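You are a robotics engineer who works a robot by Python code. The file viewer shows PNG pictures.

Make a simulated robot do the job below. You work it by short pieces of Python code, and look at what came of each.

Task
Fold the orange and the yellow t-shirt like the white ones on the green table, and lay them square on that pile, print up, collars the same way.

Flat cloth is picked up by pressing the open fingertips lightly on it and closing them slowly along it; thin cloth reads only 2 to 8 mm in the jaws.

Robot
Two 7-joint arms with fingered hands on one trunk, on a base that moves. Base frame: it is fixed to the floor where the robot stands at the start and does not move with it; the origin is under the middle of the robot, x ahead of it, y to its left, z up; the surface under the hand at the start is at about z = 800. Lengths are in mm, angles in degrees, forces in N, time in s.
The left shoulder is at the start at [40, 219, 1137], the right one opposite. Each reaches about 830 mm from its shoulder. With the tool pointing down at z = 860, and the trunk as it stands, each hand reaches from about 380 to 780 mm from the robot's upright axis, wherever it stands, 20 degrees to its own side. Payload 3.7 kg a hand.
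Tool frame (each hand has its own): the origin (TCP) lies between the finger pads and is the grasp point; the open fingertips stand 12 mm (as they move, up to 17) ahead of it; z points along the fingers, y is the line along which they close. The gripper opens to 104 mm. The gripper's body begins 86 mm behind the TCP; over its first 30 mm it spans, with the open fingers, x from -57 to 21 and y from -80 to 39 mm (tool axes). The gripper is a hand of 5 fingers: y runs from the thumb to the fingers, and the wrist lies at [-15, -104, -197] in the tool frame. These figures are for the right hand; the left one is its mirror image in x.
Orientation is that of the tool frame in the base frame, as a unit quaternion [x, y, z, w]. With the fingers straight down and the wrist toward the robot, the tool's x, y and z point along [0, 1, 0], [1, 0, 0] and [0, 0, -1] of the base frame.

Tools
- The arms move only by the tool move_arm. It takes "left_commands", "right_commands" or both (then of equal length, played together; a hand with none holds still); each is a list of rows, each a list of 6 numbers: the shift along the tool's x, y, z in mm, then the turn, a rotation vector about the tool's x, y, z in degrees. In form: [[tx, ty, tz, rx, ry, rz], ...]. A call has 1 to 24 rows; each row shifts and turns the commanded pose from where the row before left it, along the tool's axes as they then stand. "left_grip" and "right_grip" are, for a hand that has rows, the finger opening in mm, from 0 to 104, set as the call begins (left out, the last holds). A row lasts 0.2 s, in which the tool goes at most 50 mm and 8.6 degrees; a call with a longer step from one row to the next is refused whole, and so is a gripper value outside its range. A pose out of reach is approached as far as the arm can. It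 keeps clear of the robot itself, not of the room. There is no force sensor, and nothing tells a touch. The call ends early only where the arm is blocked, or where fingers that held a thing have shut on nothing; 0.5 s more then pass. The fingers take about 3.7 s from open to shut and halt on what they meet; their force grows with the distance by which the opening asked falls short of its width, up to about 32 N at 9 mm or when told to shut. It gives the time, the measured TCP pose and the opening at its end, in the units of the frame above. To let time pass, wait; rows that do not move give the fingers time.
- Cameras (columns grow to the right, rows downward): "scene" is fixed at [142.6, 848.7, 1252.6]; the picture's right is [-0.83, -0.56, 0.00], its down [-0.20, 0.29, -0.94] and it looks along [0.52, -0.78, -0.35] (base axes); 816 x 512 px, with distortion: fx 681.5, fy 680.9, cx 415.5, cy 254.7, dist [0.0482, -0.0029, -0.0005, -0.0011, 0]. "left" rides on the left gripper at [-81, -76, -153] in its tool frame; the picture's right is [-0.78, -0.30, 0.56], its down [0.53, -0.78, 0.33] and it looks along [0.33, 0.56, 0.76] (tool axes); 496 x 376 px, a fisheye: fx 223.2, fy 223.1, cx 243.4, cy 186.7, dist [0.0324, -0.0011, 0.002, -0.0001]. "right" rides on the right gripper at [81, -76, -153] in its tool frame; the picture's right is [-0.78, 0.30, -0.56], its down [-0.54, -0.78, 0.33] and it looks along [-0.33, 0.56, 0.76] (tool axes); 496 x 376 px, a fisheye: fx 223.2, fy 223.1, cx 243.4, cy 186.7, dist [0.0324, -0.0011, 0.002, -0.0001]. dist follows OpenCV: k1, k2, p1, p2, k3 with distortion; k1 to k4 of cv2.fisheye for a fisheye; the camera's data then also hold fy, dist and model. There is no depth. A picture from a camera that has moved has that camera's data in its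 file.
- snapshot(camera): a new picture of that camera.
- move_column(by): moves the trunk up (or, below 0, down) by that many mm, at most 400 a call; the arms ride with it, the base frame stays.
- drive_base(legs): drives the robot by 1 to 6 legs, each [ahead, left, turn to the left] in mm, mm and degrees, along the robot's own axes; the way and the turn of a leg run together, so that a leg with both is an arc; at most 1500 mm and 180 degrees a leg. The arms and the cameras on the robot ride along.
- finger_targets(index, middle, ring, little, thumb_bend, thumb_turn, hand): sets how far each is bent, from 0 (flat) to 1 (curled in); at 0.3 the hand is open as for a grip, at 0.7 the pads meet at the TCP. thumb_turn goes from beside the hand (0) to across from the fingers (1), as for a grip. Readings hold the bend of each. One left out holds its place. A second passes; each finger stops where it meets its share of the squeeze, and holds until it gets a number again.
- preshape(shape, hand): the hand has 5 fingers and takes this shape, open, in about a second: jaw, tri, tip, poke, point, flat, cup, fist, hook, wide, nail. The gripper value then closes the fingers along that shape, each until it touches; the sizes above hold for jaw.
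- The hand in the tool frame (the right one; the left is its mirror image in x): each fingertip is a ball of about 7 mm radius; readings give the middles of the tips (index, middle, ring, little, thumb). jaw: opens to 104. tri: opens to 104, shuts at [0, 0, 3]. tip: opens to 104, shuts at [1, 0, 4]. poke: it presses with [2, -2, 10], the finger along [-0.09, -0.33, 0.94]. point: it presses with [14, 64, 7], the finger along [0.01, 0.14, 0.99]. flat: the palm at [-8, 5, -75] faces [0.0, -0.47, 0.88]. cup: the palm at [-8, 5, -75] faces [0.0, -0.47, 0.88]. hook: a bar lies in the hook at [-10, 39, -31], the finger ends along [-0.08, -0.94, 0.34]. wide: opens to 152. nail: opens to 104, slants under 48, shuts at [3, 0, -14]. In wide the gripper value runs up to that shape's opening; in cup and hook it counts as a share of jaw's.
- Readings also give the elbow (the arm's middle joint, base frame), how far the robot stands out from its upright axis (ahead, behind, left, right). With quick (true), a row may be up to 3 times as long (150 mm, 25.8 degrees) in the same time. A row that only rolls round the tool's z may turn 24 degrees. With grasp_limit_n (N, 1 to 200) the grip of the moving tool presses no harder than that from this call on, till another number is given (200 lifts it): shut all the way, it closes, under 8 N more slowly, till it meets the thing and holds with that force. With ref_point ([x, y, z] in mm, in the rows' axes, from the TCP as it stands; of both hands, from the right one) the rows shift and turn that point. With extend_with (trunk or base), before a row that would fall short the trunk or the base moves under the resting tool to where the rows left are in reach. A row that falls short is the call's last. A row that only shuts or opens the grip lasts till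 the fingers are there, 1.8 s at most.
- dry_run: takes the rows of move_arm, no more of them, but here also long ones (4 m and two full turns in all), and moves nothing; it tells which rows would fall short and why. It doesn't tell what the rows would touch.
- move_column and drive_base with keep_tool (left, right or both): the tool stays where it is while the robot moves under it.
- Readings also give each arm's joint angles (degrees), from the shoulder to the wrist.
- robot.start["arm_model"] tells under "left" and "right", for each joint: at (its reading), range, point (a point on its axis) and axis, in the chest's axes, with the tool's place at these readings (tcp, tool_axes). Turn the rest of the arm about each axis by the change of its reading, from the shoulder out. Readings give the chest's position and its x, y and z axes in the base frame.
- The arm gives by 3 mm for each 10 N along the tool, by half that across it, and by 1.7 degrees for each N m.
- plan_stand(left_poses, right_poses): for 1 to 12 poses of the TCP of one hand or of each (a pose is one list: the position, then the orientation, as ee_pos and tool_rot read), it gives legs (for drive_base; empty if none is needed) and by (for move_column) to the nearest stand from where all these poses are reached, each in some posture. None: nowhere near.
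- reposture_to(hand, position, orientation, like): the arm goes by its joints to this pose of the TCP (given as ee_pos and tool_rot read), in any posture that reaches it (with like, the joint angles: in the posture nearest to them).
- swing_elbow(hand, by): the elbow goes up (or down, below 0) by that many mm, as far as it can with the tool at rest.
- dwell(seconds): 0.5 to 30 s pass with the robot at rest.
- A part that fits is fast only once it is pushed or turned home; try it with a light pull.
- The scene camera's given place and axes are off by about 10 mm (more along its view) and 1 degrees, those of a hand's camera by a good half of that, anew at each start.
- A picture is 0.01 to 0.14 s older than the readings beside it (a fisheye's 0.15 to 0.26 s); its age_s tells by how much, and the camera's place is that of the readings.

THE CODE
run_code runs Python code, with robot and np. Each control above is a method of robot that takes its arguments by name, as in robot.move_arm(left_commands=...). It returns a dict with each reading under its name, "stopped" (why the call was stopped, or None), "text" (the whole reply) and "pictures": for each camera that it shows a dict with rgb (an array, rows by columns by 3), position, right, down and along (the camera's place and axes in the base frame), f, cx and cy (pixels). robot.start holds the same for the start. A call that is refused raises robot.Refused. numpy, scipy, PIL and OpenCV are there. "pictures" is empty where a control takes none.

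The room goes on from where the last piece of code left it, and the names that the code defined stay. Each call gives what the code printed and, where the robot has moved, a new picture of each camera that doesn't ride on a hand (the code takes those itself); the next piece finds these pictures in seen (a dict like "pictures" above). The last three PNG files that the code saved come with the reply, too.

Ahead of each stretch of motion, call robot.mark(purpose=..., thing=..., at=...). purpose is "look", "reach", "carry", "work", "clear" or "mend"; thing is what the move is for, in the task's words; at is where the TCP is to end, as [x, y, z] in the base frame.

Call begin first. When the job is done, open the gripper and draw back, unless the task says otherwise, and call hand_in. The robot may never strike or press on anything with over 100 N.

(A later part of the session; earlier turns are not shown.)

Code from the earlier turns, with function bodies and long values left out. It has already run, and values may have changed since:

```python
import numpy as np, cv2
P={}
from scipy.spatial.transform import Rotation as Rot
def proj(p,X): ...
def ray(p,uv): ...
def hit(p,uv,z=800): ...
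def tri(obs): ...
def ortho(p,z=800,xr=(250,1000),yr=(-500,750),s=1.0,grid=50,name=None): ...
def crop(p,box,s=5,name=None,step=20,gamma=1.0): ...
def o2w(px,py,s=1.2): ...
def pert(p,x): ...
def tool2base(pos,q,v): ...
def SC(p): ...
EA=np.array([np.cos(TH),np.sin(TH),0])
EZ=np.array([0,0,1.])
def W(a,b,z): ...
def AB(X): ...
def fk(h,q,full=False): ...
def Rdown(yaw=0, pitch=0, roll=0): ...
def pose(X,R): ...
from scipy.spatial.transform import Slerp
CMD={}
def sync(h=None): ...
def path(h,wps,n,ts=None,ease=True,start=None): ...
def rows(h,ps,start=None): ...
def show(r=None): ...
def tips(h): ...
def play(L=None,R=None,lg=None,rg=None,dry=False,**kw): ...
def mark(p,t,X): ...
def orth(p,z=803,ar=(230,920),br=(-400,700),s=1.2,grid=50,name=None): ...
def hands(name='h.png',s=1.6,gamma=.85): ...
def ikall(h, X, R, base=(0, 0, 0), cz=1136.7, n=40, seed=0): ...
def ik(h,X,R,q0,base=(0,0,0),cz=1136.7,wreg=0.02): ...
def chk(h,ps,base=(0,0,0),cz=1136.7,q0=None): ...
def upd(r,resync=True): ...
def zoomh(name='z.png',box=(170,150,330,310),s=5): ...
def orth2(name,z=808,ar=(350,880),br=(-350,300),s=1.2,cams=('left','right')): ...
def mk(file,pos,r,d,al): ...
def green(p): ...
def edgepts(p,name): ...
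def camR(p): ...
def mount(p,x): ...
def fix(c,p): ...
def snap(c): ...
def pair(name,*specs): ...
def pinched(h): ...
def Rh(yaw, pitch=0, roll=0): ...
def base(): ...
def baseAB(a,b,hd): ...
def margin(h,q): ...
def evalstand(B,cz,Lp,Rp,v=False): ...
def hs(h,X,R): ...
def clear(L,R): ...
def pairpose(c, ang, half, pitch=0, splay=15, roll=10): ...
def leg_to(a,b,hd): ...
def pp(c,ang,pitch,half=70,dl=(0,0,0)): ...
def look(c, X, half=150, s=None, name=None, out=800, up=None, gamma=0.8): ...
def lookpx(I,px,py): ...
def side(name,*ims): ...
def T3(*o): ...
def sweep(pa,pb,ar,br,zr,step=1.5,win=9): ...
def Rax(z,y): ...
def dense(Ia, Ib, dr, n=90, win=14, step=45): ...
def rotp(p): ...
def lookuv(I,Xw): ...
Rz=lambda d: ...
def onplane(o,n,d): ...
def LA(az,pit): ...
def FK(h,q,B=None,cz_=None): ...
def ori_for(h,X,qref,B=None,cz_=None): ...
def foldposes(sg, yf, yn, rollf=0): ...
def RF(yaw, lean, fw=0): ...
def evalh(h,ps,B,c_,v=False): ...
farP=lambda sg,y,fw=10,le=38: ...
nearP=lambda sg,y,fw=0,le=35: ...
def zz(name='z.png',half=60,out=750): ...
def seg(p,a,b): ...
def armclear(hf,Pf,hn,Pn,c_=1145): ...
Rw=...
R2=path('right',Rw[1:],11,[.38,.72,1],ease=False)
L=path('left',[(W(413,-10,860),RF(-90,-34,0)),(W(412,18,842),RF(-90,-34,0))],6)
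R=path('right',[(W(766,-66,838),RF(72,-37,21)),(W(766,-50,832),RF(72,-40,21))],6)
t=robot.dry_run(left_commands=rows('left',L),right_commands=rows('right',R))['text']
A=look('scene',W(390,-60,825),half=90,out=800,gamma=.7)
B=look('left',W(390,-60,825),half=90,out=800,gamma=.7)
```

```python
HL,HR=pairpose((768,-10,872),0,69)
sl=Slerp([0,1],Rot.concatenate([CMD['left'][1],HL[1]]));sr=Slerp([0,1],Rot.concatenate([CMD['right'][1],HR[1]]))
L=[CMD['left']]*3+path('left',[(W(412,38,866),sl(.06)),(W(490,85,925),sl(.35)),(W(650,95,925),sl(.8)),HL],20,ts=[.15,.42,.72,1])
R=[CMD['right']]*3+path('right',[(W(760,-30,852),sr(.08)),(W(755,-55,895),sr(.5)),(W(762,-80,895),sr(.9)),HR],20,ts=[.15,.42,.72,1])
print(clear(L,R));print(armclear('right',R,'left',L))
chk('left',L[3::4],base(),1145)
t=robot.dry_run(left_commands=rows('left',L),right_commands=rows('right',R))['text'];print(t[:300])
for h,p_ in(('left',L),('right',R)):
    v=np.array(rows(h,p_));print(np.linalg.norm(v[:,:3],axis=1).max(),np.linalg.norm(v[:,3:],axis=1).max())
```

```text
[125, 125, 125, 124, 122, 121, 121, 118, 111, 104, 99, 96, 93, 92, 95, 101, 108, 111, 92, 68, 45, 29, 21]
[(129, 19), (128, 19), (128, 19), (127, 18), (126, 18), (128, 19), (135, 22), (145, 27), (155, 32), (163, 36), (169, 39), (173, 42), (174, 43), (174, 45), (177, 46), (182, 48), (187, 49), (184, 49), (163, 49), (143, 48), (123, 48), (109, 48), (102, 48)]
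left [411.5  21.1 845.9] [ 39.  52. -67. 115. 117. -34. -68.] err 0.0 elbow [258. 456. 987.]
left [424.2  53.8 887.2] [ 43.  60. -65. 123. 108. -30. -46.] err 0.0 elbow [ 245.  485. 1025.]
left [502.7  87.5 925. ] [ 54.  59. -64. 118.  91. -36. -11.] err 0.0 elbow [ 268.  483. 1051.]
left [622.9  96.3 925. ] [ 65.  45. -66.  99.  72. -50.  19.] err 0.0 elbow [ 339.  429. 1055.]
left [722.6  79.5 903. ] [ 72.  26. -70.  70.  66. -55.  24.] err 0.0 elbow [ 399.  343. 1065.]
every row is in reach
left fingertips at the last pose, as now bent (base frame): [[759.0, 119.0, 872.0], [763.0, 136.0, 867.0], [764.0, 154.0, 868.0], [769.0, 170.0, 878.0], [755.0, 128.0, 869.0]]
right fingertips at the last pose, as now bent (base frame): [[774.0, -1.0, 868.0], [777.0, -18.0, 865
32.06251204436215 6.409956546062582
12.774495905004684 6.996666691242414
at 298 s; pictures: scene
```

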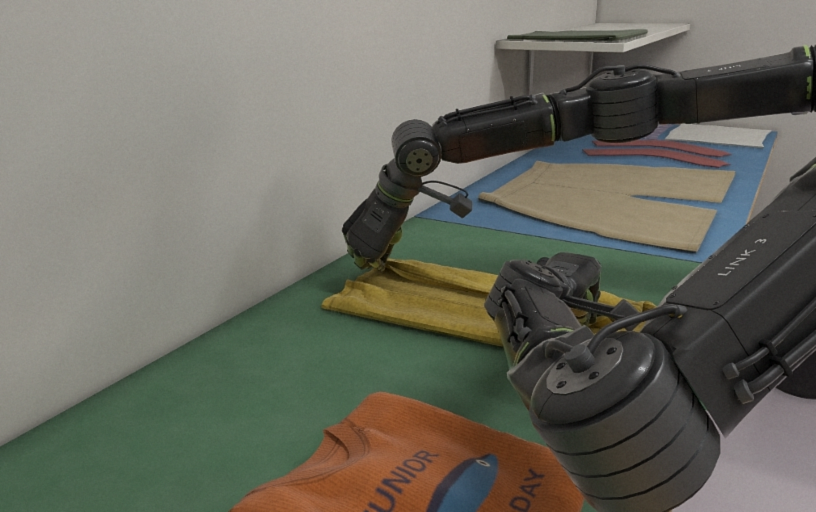

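```python
mark('clear','yellow t-shirt, right flap',L[7][0])
play(L[:8],R[:8],lg=38,rg=38)
hands('h.png')
```

```text
t 301.8 stopped: None base [76.8, 7.5, 4.9] chest [79.9, 8.4, 1145.3] out [740.0, 350.0, 560.0, 280.0]
left [424.1  54.6 888.7] err [-0.1  0.9  1.5] rot err [ 0.2  0.1 -0.5] w 37.8 q [53.5, 61.7, -76.7, 123.4, 113.3, -25.4, -48.8] elb [ 255.5  488.3 1050.1]
right [758.2 -33.3 867.9] err [-0.   0.9  0. ] rot err [-0.1 -0.2  0.2] w 38.0 q [84.1, -4.2, -93.1, 31.6, 75.4, -59.5, -32.6] elb [ 429.8 -176.8 1112.2]
at 302 s; pictures: scene, h.png
```

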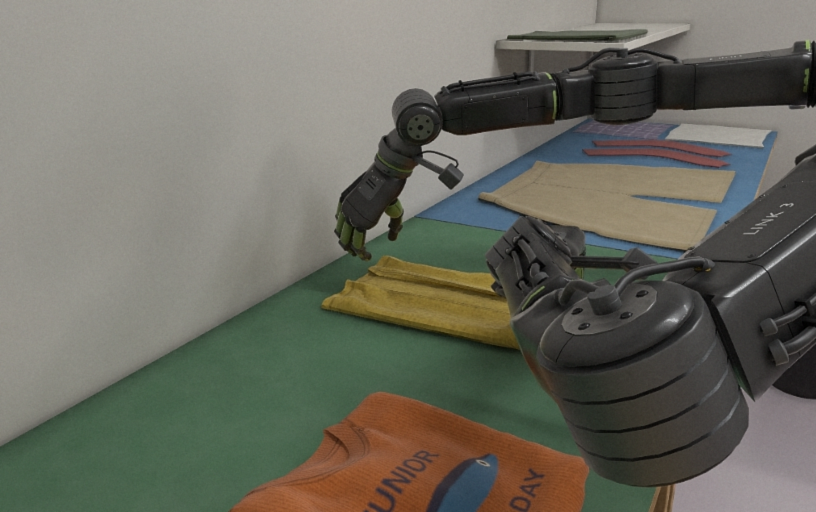

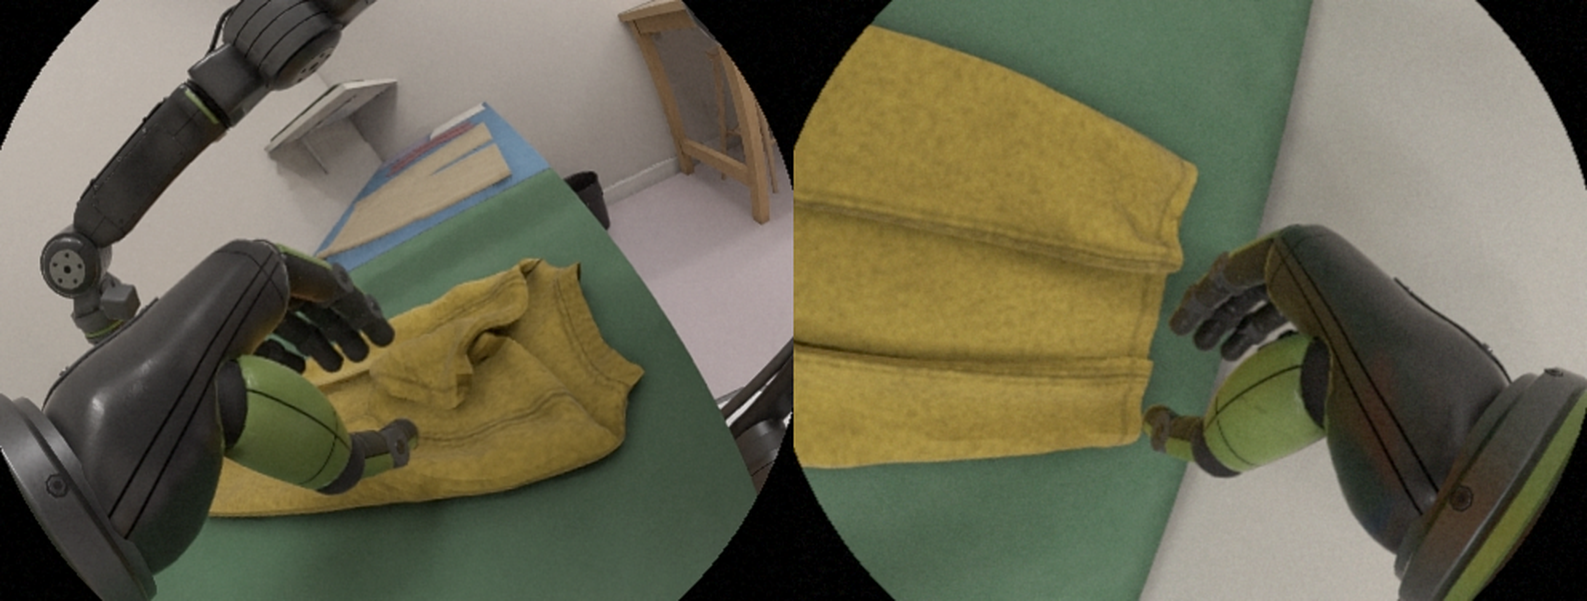

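```python
PL1,PR1=P['left'],P['right']
mark('reach','yellow t-shirt, hem corners',HL[0])
play(L[8:],R[8:])
hands('h.png');snap('scene')
a=orth(P['left'],z=812,ar=(680,850),br=(-140,120),s=3);b=orth(P['right'],z=812,ar=(680,850),br=(-140,120),s=3);side('o.png',a,b)
a=orth(P['scene'],z=812,ar=(270,840),br=(-200,150),s=1.5);b=orth(PL1,z=815,ar=(270,840),br=(-200,150),s=1.5);c=orth(PR1,z=812,ar=(270,840),br=(-200,150),s=1.5);side('ab.png',a,b,c)
```

```text
t 306.0 stopped: None base [76.8, 7.5, 4.9] chest [81.6, 6.9, 1145.8] out [760.0, 350.0, 350.0, 360.0]
left [768.5  58.6 873.4] err [ 0.5 -0.4  1.4] rot err [ 0.1  0.  -0.1] w 37.8 q [80.8, 15.2, -87.1, 49.8, 77.1, -46.7, 25.5] elb [ 425.8  282.2 1098.1]
right [768.2 -77.5 871.7] err [ 0.2  1.5 -0.3] rot err [-0.1  0.2  0.4] w 38.0 q [79.5, 17.2, -84.2, 50.3, 76.6, -47.6, 22.6] elb [ 421.5 -294.7 1092.1]
at 306 s; pictures: scene, h.png, o.png, ab.png
```

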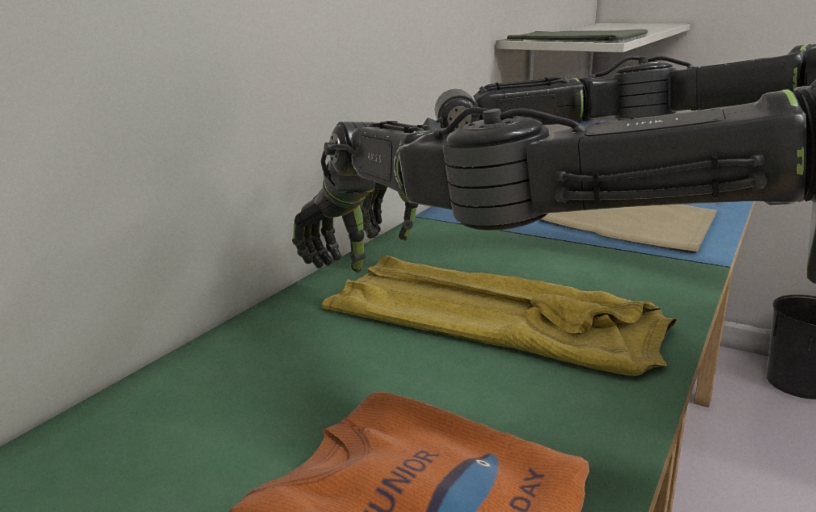

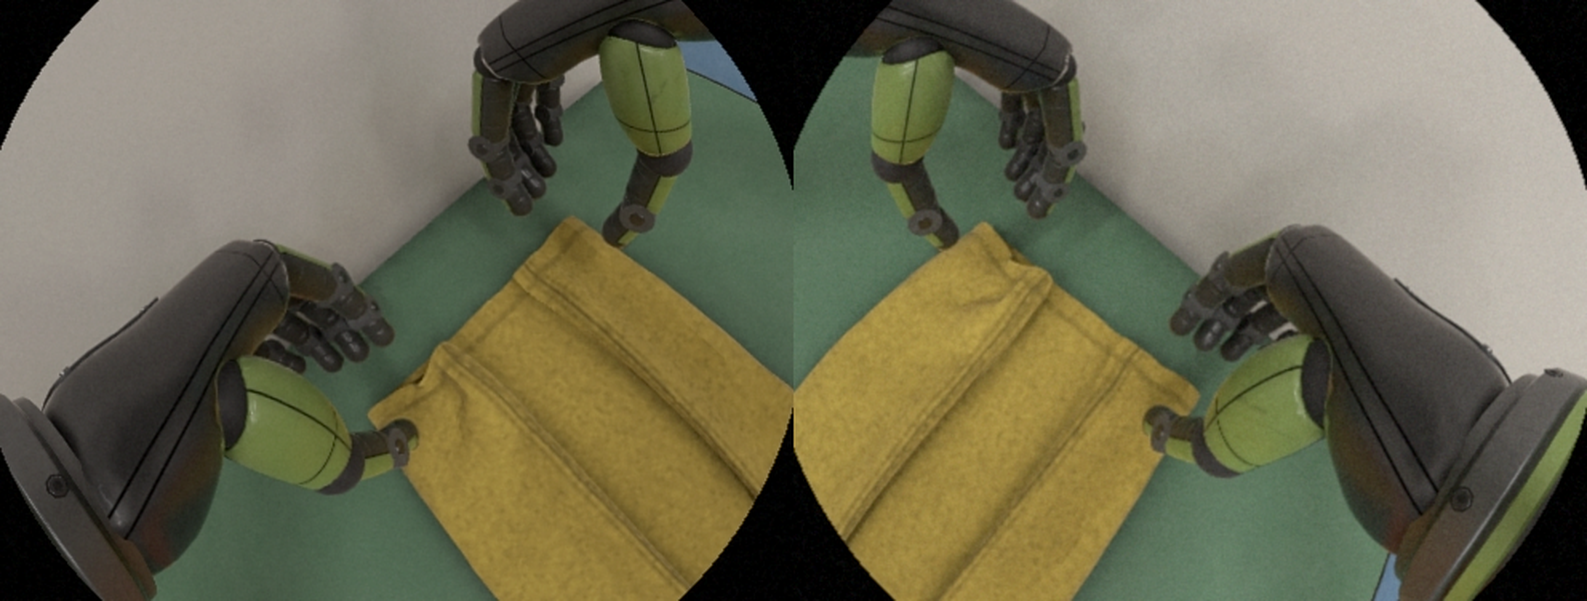

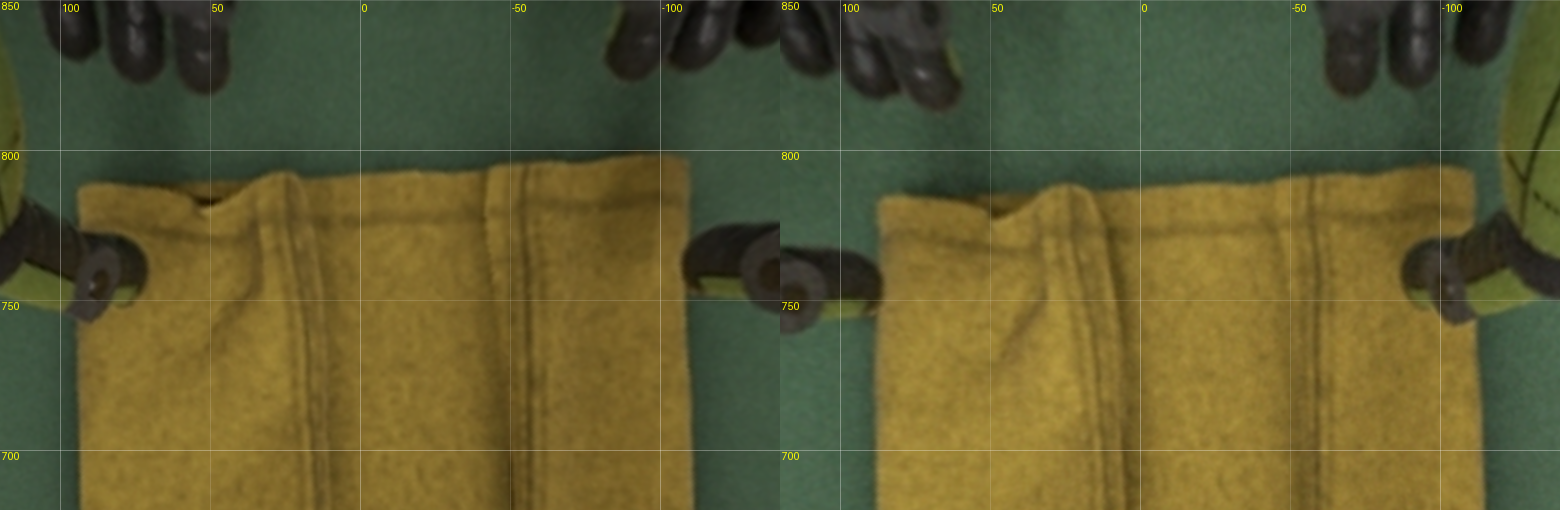

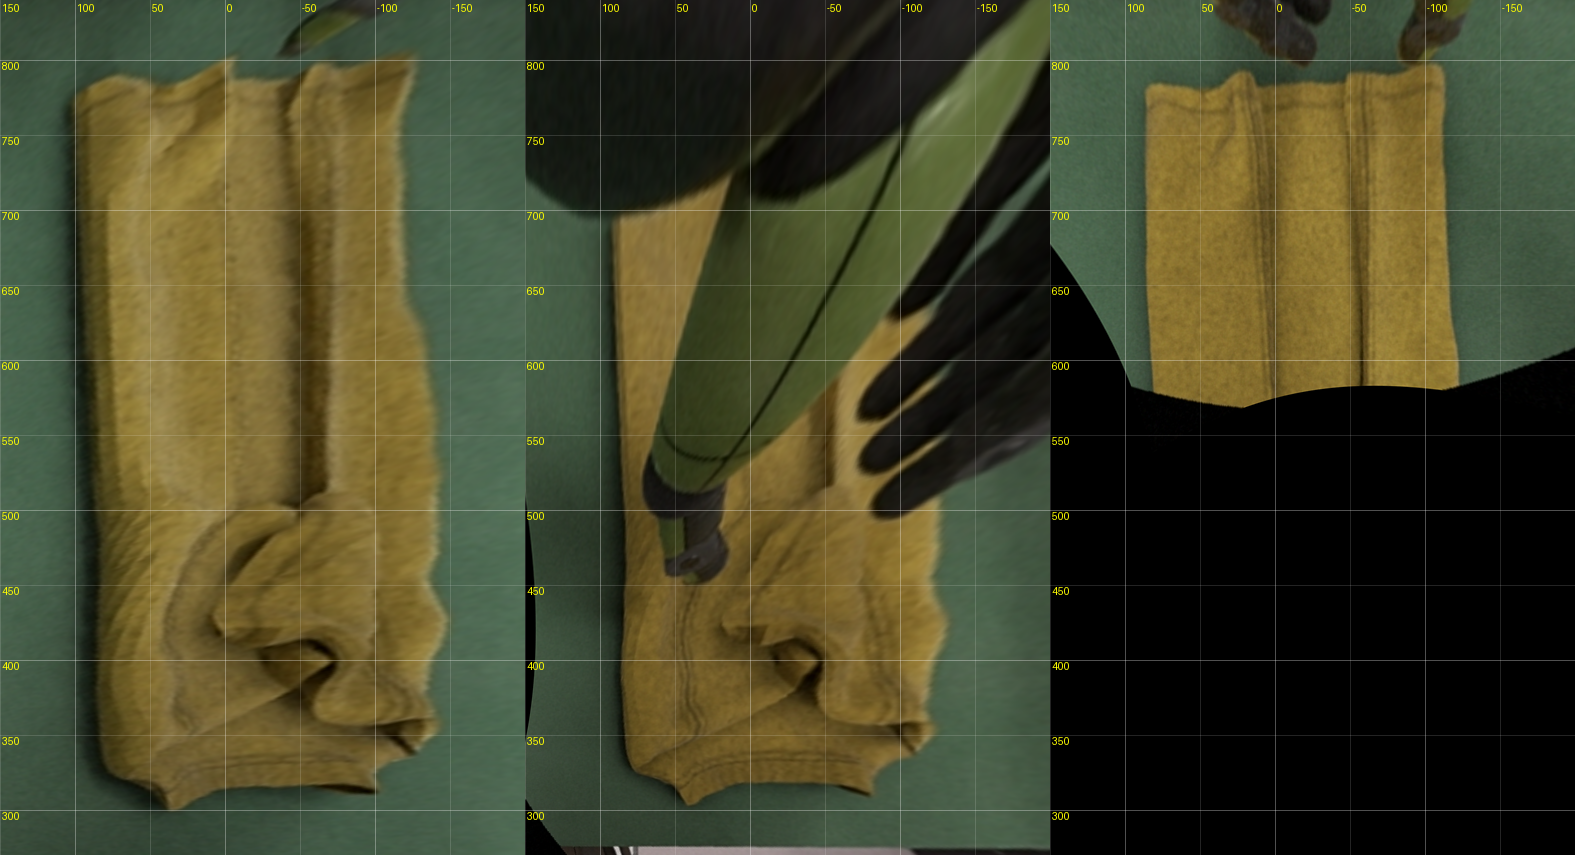

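```python
HL,HR=pairpose((775,-10,814),2,70,-4)
GLp=W(773,60,814.5);GRp=W(778,-80,811)
L=path('left',[(GLp+EZ*20,HL[1]),(GLp,HL[1])],6,ts=[.6,1]);R=path('right',[(GRp+EZ*20,HR[1]),(GRp,HR[1])],6,ts=[.6,1])
print(clear(L,R));chk('left',L[-1:],base(),1145);chk('right',R[-1:],base(),1145)
play(L,R);tips('left');tips('right');zz()
```

```text
[22, 23, 23, 23, 23, 23]
left [773.   60.  814.5] [ 75.   6. -83.  30.  82. -45.  13.] err 0.0 elbow [ 425.  231. 1067.]
right [778. -80. 811.] [ 75.   2. -76.  18.  86. -47.  -4.] err 0.0 elbow [ 424. -213. 1067.]
t 307.6 stopped: None base [76.7, 7.5, 4.9] chest [80.8, 6.9, 1146.0] out [770.0, 350.0, 300.0, 290.0]
left [773.4  59.5 817.1] err [ 0.4 -0.5  2.6] rot err [ 0.2 -0.1 -0.3] w 37.8 q [75.7, 7.3, -84.1, 32.9, 80.8, -45.6, 15.6] elb [ 425.8  239.  1070.1]
right [780.2 -78.7 812.6] err [2.2 1.3 1.6] rot err [ 0.1 -0.4  0.2] w 38.2 q [74.7, 4.8, -77.6, 23.2, 85.3, -46.6, -0.6] elb [ 424.3 -226.6 1067.1]
left tool [[-6.1, 25.5, 4.0], [11.6, 25.9, 4.3], [26.6, 26.3, 1.3], [42.9, 29.2, -12.3], [0.0, -27.8, 2.6]] bend [0.55, 0.56, 0.55, 0.55, 0.56, 1.0]
   ab [[796.5, 47.1, 812.6], [800.6, 63.9, 809.0], [804.5, 78.7, 809.1], [812.3, 96.0, 819.2], [746.2, 65.4, 816.4]]
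right tool [[5.9, 26.4, 4.2], [-10.8, 24.8, 2.0], [-26.3, 25.6, 0.6], [-43.3, 27.7, -12.6], [0.7, -26.9, 3.3]] bend [0.55, 0.57, 0.56, 0.55, 0.56, 1.0]
   ab [[803.3, -64.6, 808.0], [806.6, -81.2, 807.1], [811.9, -95.8, 805.5], [820.1, -113.3, 815.1], [754.0, -85.4, 811.1]]
at 308 s; pictures: scene, z.png
```

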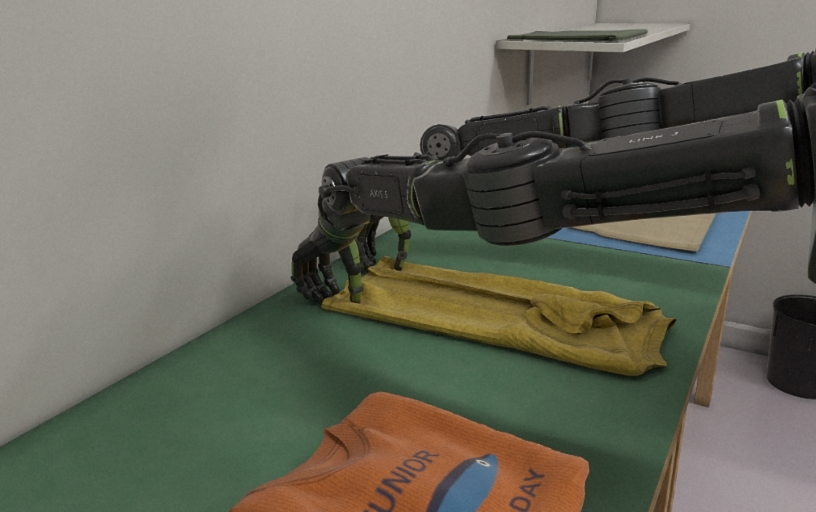

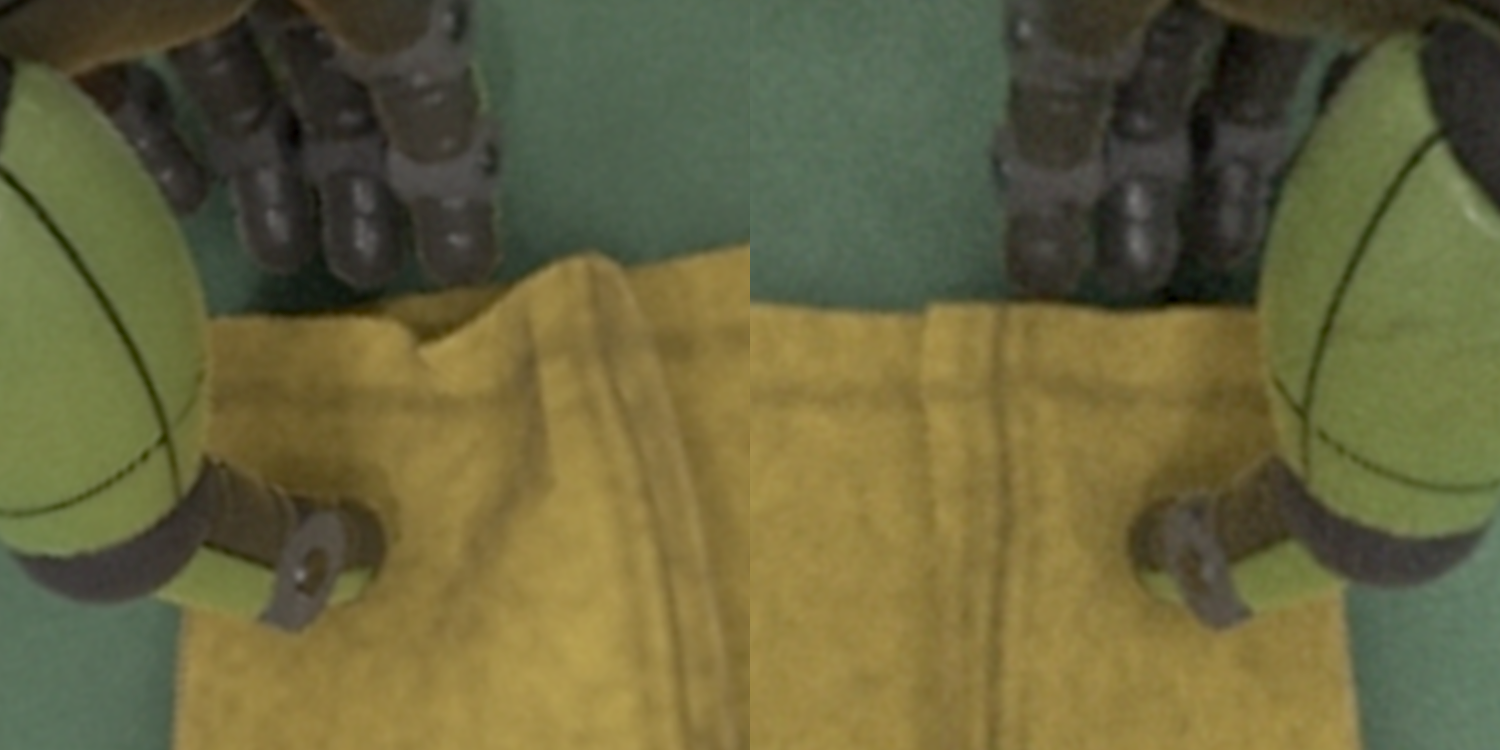

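```python
def ysh(R_,d): y=R_.apply([0,1,0]);y[2]=0;return y*d
L=path('left',[(GLp+ysh(HL[1],-17)-EZ*.5,HL[1])],6,ease=False);L+=[L[-1]]*2
R=path('right',[(GRp+ysh(HR[1],-18)-EZ*1,HR[1])],6,ease=False);R+=[R[-1]]*2
mark('work','yellow t-shirt, fold the hem to the collar',W(340,48,846))
play(L,R,lg=0,rg=0,grasp_limit_n=12);tips('left');tips('right');print(pinched('left'),pinched('right'));zz()
if min(pinched('left')+pinched('right'))>9:
    wp=[pairpose((750,-7,848),2,70,0),pairpose((712,-9,905),2,70,7),pairpose((645,-12,950),2,70,14)]
    L=path('left',[w[0] for w in wp],10);R=path('right',[w[1] for w in wp],10)
    print(clear(L,R));play(L,R);print(pinched('left'),pinched('right'))
    hands('h.png')
```

```text
t 309.8 stopped: None base [76.8, 7.5, 4.9] chest [80.7, 6.9, 1145.5] out [740.0, 350.0, 340.0, 340.0]
left [756.9  63.6 817.5] err [ 0.5 -0.3  3.5] rot err [ 0.2 -0.2 -0.3] w 0.0 q [76.8, 13.1, -89.5, 44.7, 79.5, -44.4, 24.4] elb [ 422.8  271.7 1075. ]
right [762.1 -82.9 812.3] err [1.2 2.4 2.3] rot err [ 0.2 -0.2  0.1] w 0.0 q [74.6, 13.0, -83.6, 39.3, 83.3, -45.4, 10.8] elb [ 420.3 -271.4 1064.9]
left tool [[-5.6, 4.9, 5.3], [11.4, 5.2, 5.6], [28.3, -0.1, 1.4], [43.0, 1.5, -11.7], [-1.1, -13.0, 3.9]] bend [0.69, 0.7, 0.72, 0.72, 0.7, 1.0]
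   ab [[760.0, 56.2, 813.0], [763.8, 72.4, 809.5], [762.8, 90.5, 810.9], [768.8, 106.4, 820.9], [743.7, 64.8, 814.7]]
right tool [[6.8, 5.2, 5.6], [-11.2, 5.2, 4.4], [-27.9, 0.2, 0.4], [-41.8, 2.1, -13.4], [1.7, -11.7, 4.0]] bend [0.68, 0.7, 0.72, 0.72, 0.69, 1.0]
   ab [[764.5, -74.0, 807.8], [769.6, -91.2, 805.5], [769.9, -109.0, 806.5], [777.2, -123.8, 817.2], [750.0, -84.0, 809.4]]
(np.float64(17.9), np.float64(18.2)) (np.float64(16.9), np.float64(16.9))
[29, 24, 23, 23, 23, 23, 23, 23, 23, 23]
t 312.7 stopped: None base [76.8, 7.5, 4.9] chest [80.5, 6.7, 1146.4] out [610.0, 350.0, 450.0, 480.0]
left [642.5  57.6 951.8] err [-0.1 -0.3  1.8] rot err [ 0.   0.2 -0.1] w 0.0 q [86.9, 37.0, -91.4, 106.1, 42.9, -57.8, 71.2] elb [ 382.5  393.6 1132. ]
right [647.4 -82.  949.3] err [-0.1 -0.  -0.7] rot err [-0.1  0.   0. ] w 0.0 q [83.4, 41.3, -87.2, 105.1, 46.4, -53.1, 60.8] elb [ 366.4 -414.3 1118.9]
(np.float64(16.7), np.float64(16.3)) (np.float64(16.2), np.float64(16.5))
at 313 s; pictures: scene, z.png, h.png
```

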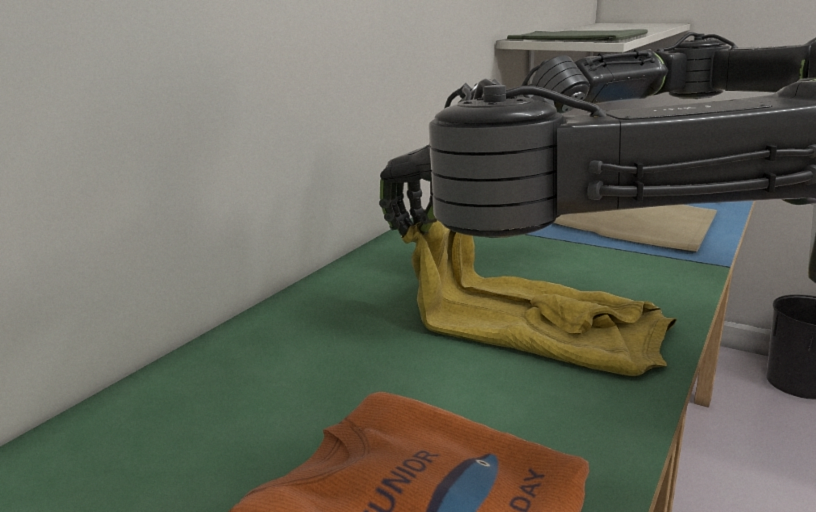

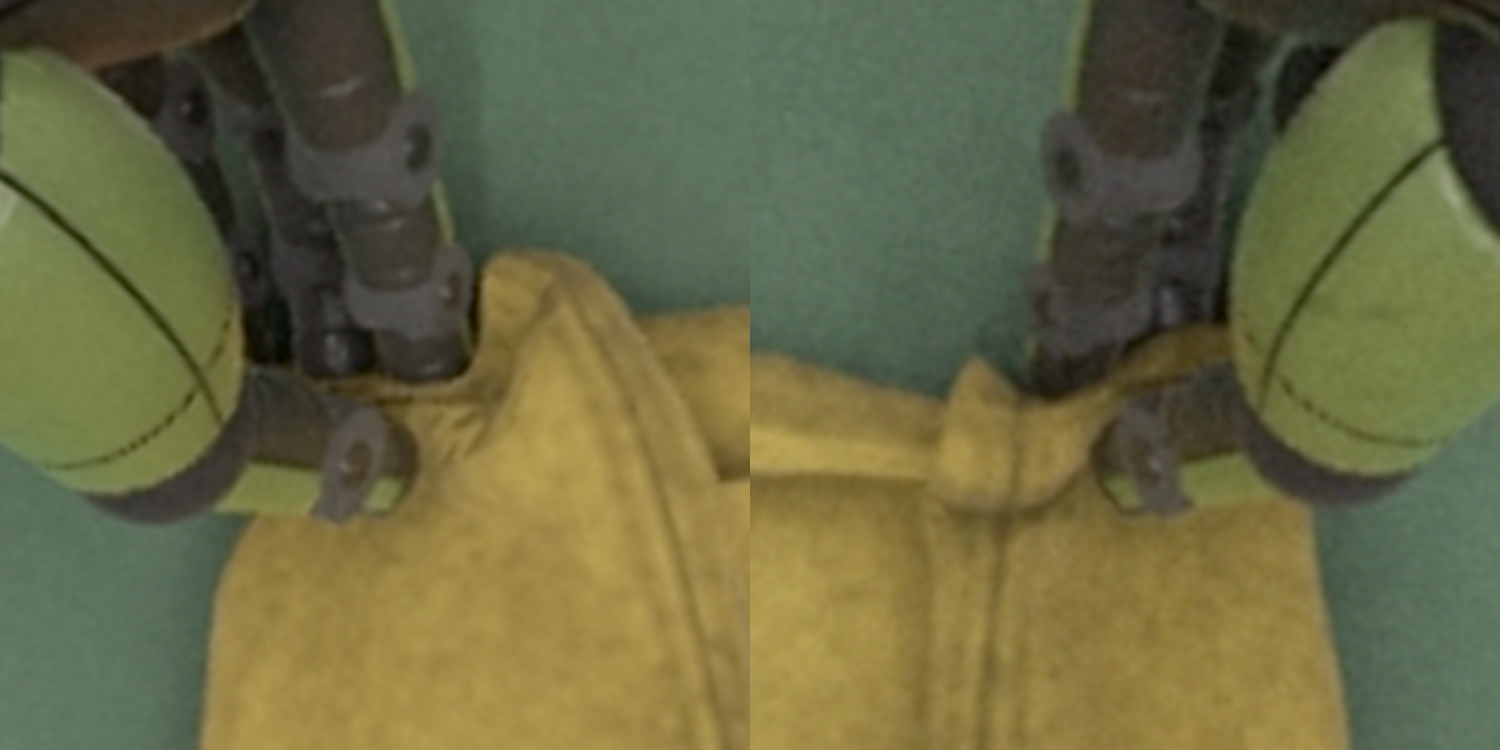

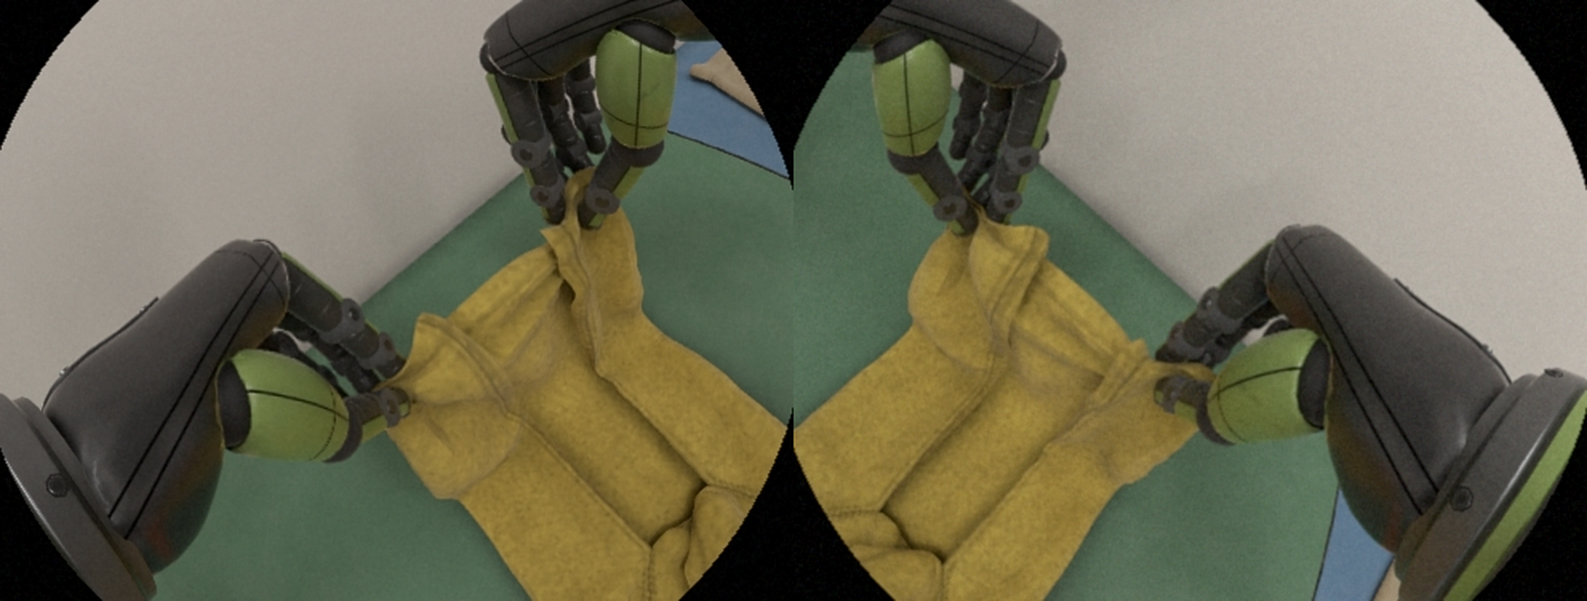

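```python
C=W(645,-12,925)
Bl=look('left',C,half=110,out=800,up=EA);Br=look('right',C,half=110,out=800,up=EA);side('ab.png',Bl,Br)
look(snap('scene'),W(640,20,880),half=110,out=800,name='a.png');
```

```text
at 313 s; pictures: ab.png, a.png
```

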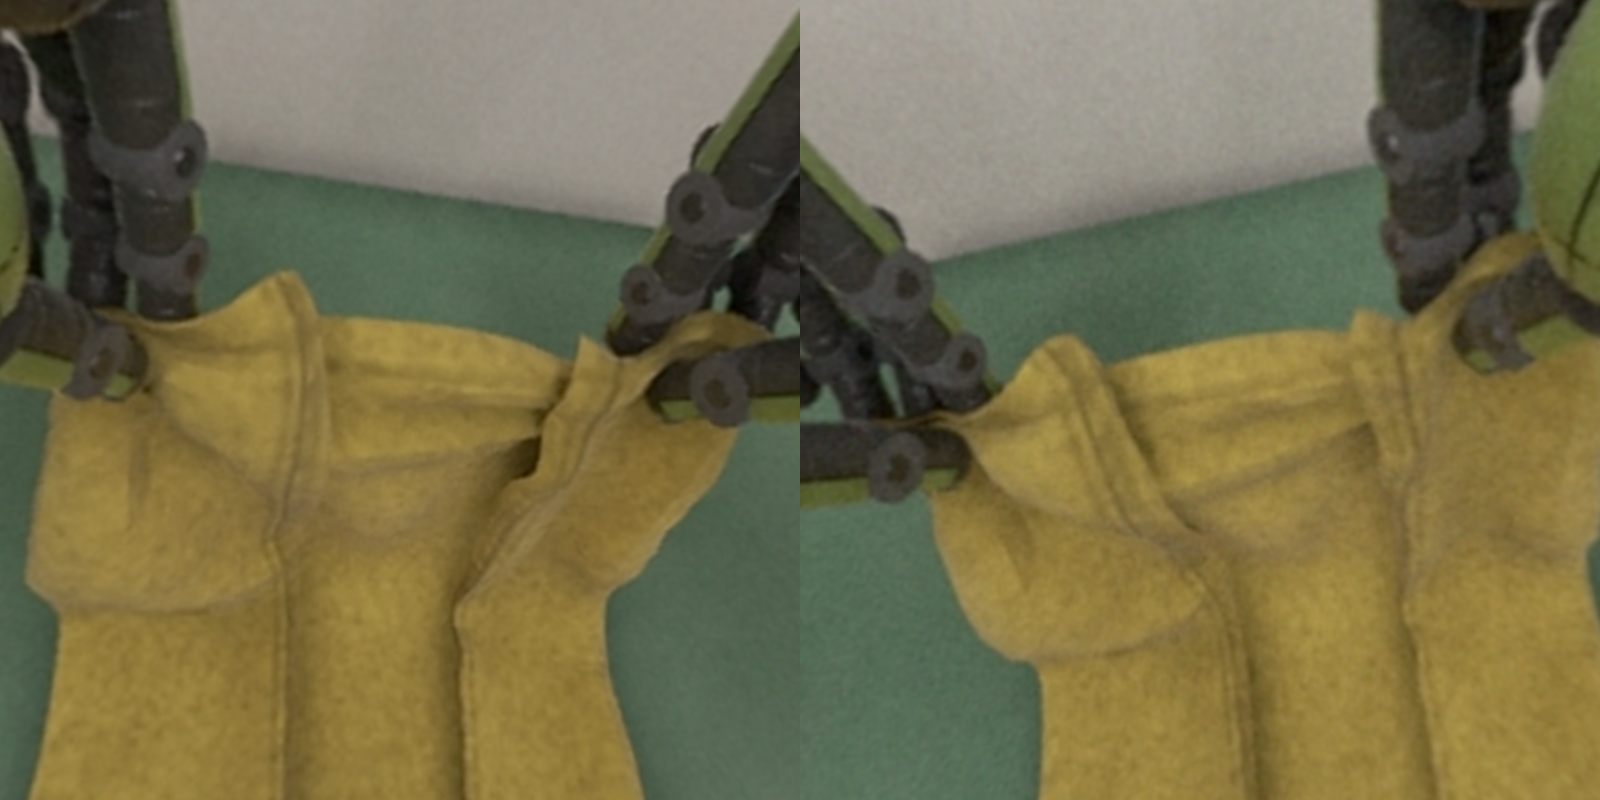

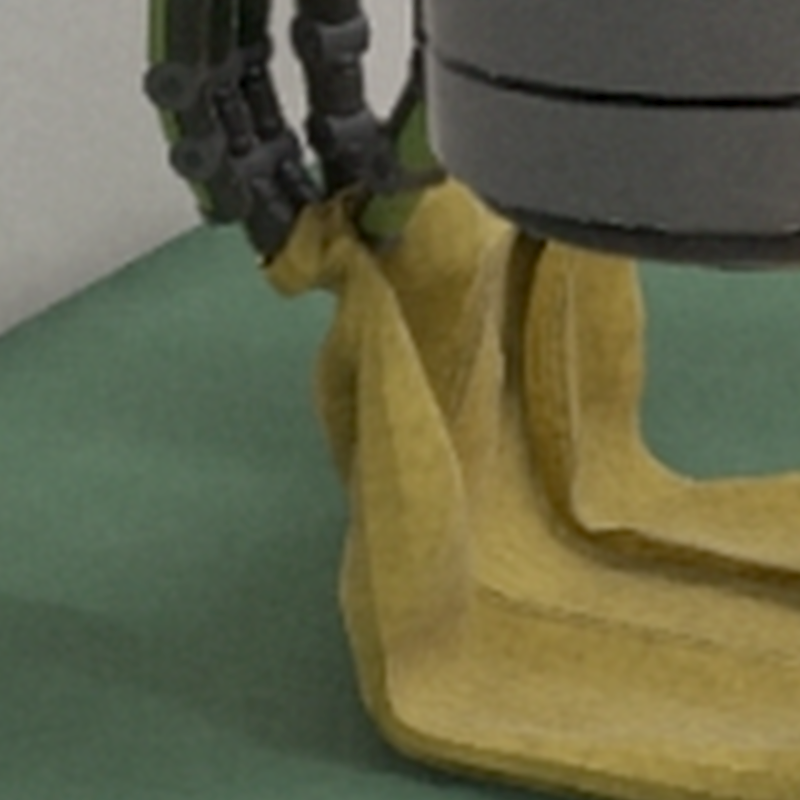

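```python
print(AB(np.array(list(base()[:2])+[0])))
r=robot.drive_base(legs=[leg_to(-115,-6,0)]);upd(r)
wp=[pairpose((405,-20,915),2,71,24),pairpose((368,-21,872),2,71,31)]
L=path('left',[w[0] for w in wp],7);R=path('right',[w[1] for w in wp],7)
print(clear(L,R))
t=robot.dry_run(left_commands=rows('left',L),right_commands=rows('right',R))['text'];print(t[:100])
if 'every row' in t and min(clear(L,R))>5:
    play(L,R);print(pinched('left'),pinched('right'))
hands('h.png');snap('scene')
orth2('o.png',z=818,ar=(250,660),br=(-180,150),s=1.6,cams=('left','right','scene'))
```

```text
[77.2  0.6  0. ]
t 314.8 stopped: None base [-111.6, -18.4, 5.4] chest [-110.1, -17.5, 1146.1] out [610.0, 350.0, 450.0, 480.0]
left [450.9  53.  951.6] err [0. 0. 0.] rot err [0. 0. 0.] w 0.0 q [87.0, 37.0, -91.5, 106.0, 42.6, -57.9, 71.2] elb [ 190.2  387.6 1131.9]
right [456.3 -87.  949.7] err [0. 0. 0.] rot err [0. 0. 0.] w 0.0 q [83.4, 41.3, -87.2, 105.0, 46.5, -53.1, 60.7] elb [ 177.2 -420.4 1119.2]
[23, 24, 25, 25, 25, 25, 25]
every row is in reach
left fingertips at the last pose, as now bent (base frame): [[366.0, 74.0, 870
t 317.6 stopped: None base [-111.6, -18.4, 5.4] chest [-110.4, -17.6, 1145.9] out [520.0, 350.0, 480.0, 510.0]
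left [365.9  50.2 872. ] err [0.4 0.2 0. ] rot err [-0.2  0.2 -0.1] w 0.0 q [67.2, 41.1, -98.5, 125.0, -6.1, -68.8, 91.8] elb [ 156.7  405.8 1046.1]
right [371.4 -92.5 872.2] err [ 1.  -0.5  0.2] rot err [-0.1 -0.2  0. ] w 0.0 q [59.0, 49.1, -88.6, 125.3, -6.0, -57.7, 83.2] elb [ 119.  -452.4 1032.1]
(np.float64(14.8), np.float64(14.4)) (np.float64(14.3), np.float64(15.3))
at 319 s; pictures: scene, h.png, o.png
```

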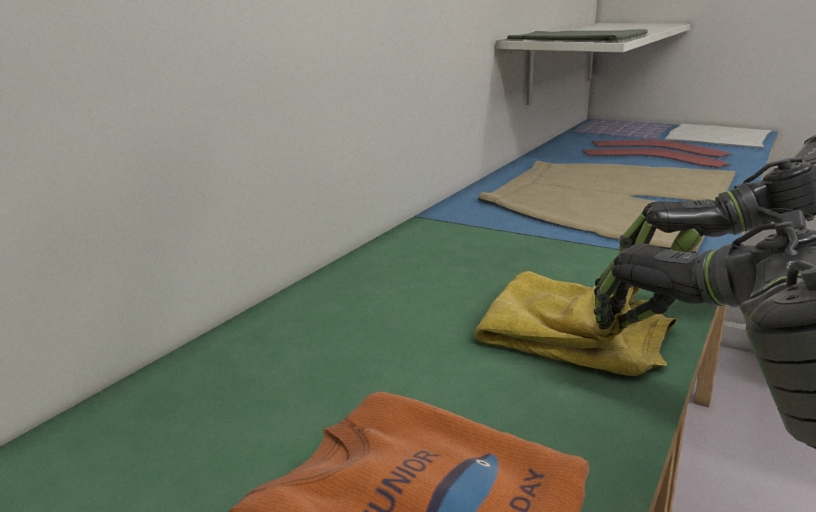

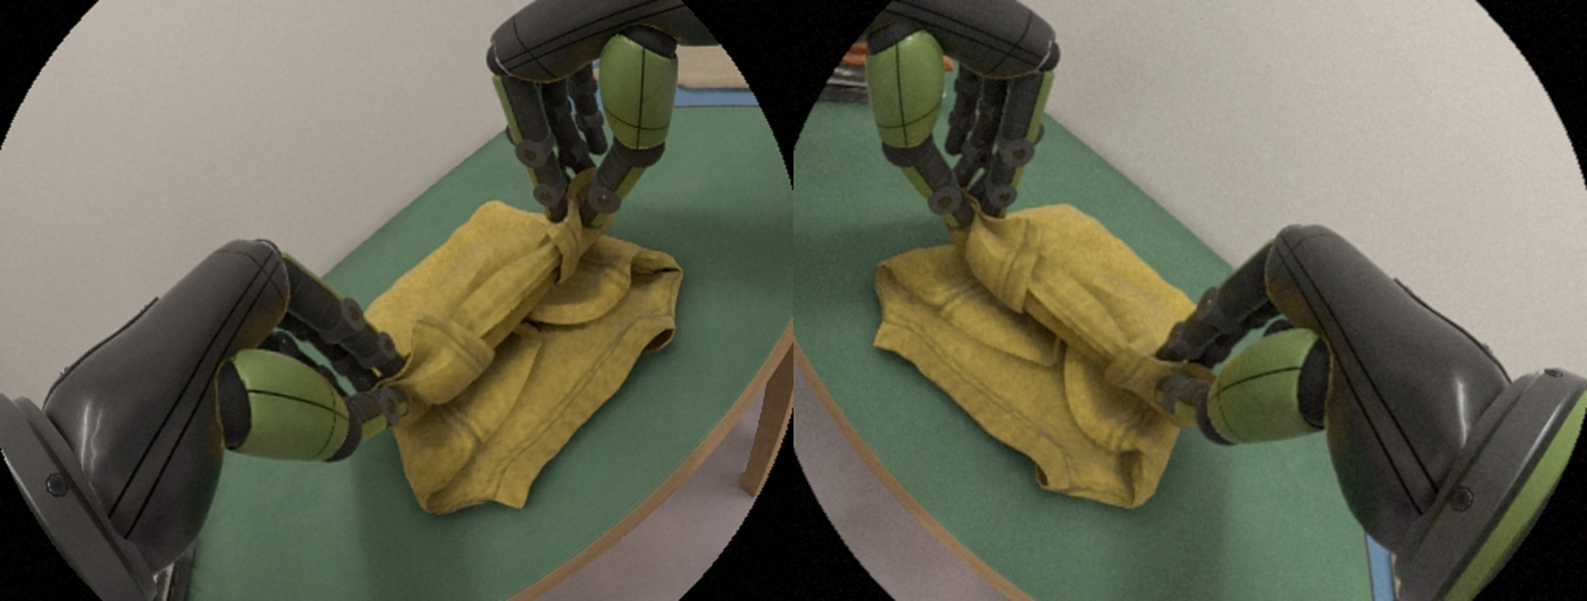

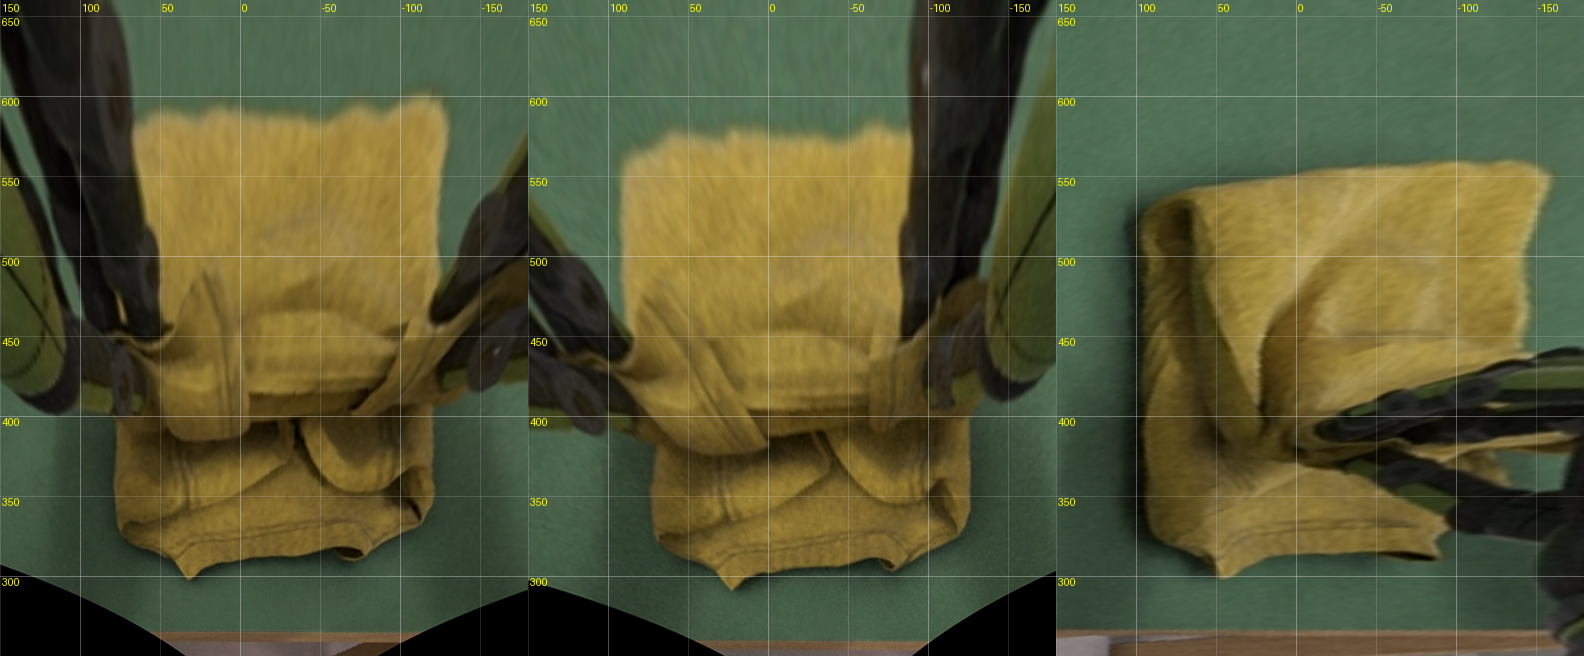

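```python
C=W(385,-20,850)
Bl=look('left',C,half=100,out=800,up=EZ);Br=look('right',C,half=100,out=800,up=EZ);side('ab.png',Bl,Br)
A=look('scene',W(420,20,840),half=130,out=900,name='a.png')
f=dense(Bl,Br,(-70,90),n=100,win=10)
for x in (300,400,500):
    print([(y,f(x,y)) for y in range(300,560,40)])
```

```text
[(300, ([371.1, 3.4, 887.6], 0.38)), (340, ([469.1, 1.0, 820.4], 0.78)), (380, ([346.8, 5.4, 883.8], 0.53)), (420, ([426.9, 4.3, 816.5], 0.44)), (460, ([444.1, 5.1, 786.8], 0.56)), (500, ([428.8, 6.6, 781.9], 0.8)), (540, ([435.4, 7.9, 757.0], 0.96))]
[(300, ([476.6, -36.5, 828.9], 0.63)), (340, ([442.4, -30.5, 832.8], -0.21)), (380, ([348.9, -13.9, 880.3], 0.08)), (420, ([453.5, -32.5, 792.6], 0.74)), (460, ([335.2, -11.5, 871.7], 0.57)), (500, ([415.8, -25.8, 788.4], 0.45)), (540, ([409.6, -24.7, 776.6], 0.66))]
[(300, ([388.8, -45.3, 873.9], 0.65)), (340, ([371.3, -40.4, 873.4], 0.24)), (380, ([455.5, -69.1, 804.4], 0.68)), (420, ([401.2, -52.1, 828.0], 0.73)), (460, ([405.5, -54.6, 809.3], 0.31)), (500, ([374.3, -44.9, 822.2], 0.81)), (540, ([366.1, -43.1, 815.8], 0.71))]
at 319 s; pictures: ab.png, a.png
```

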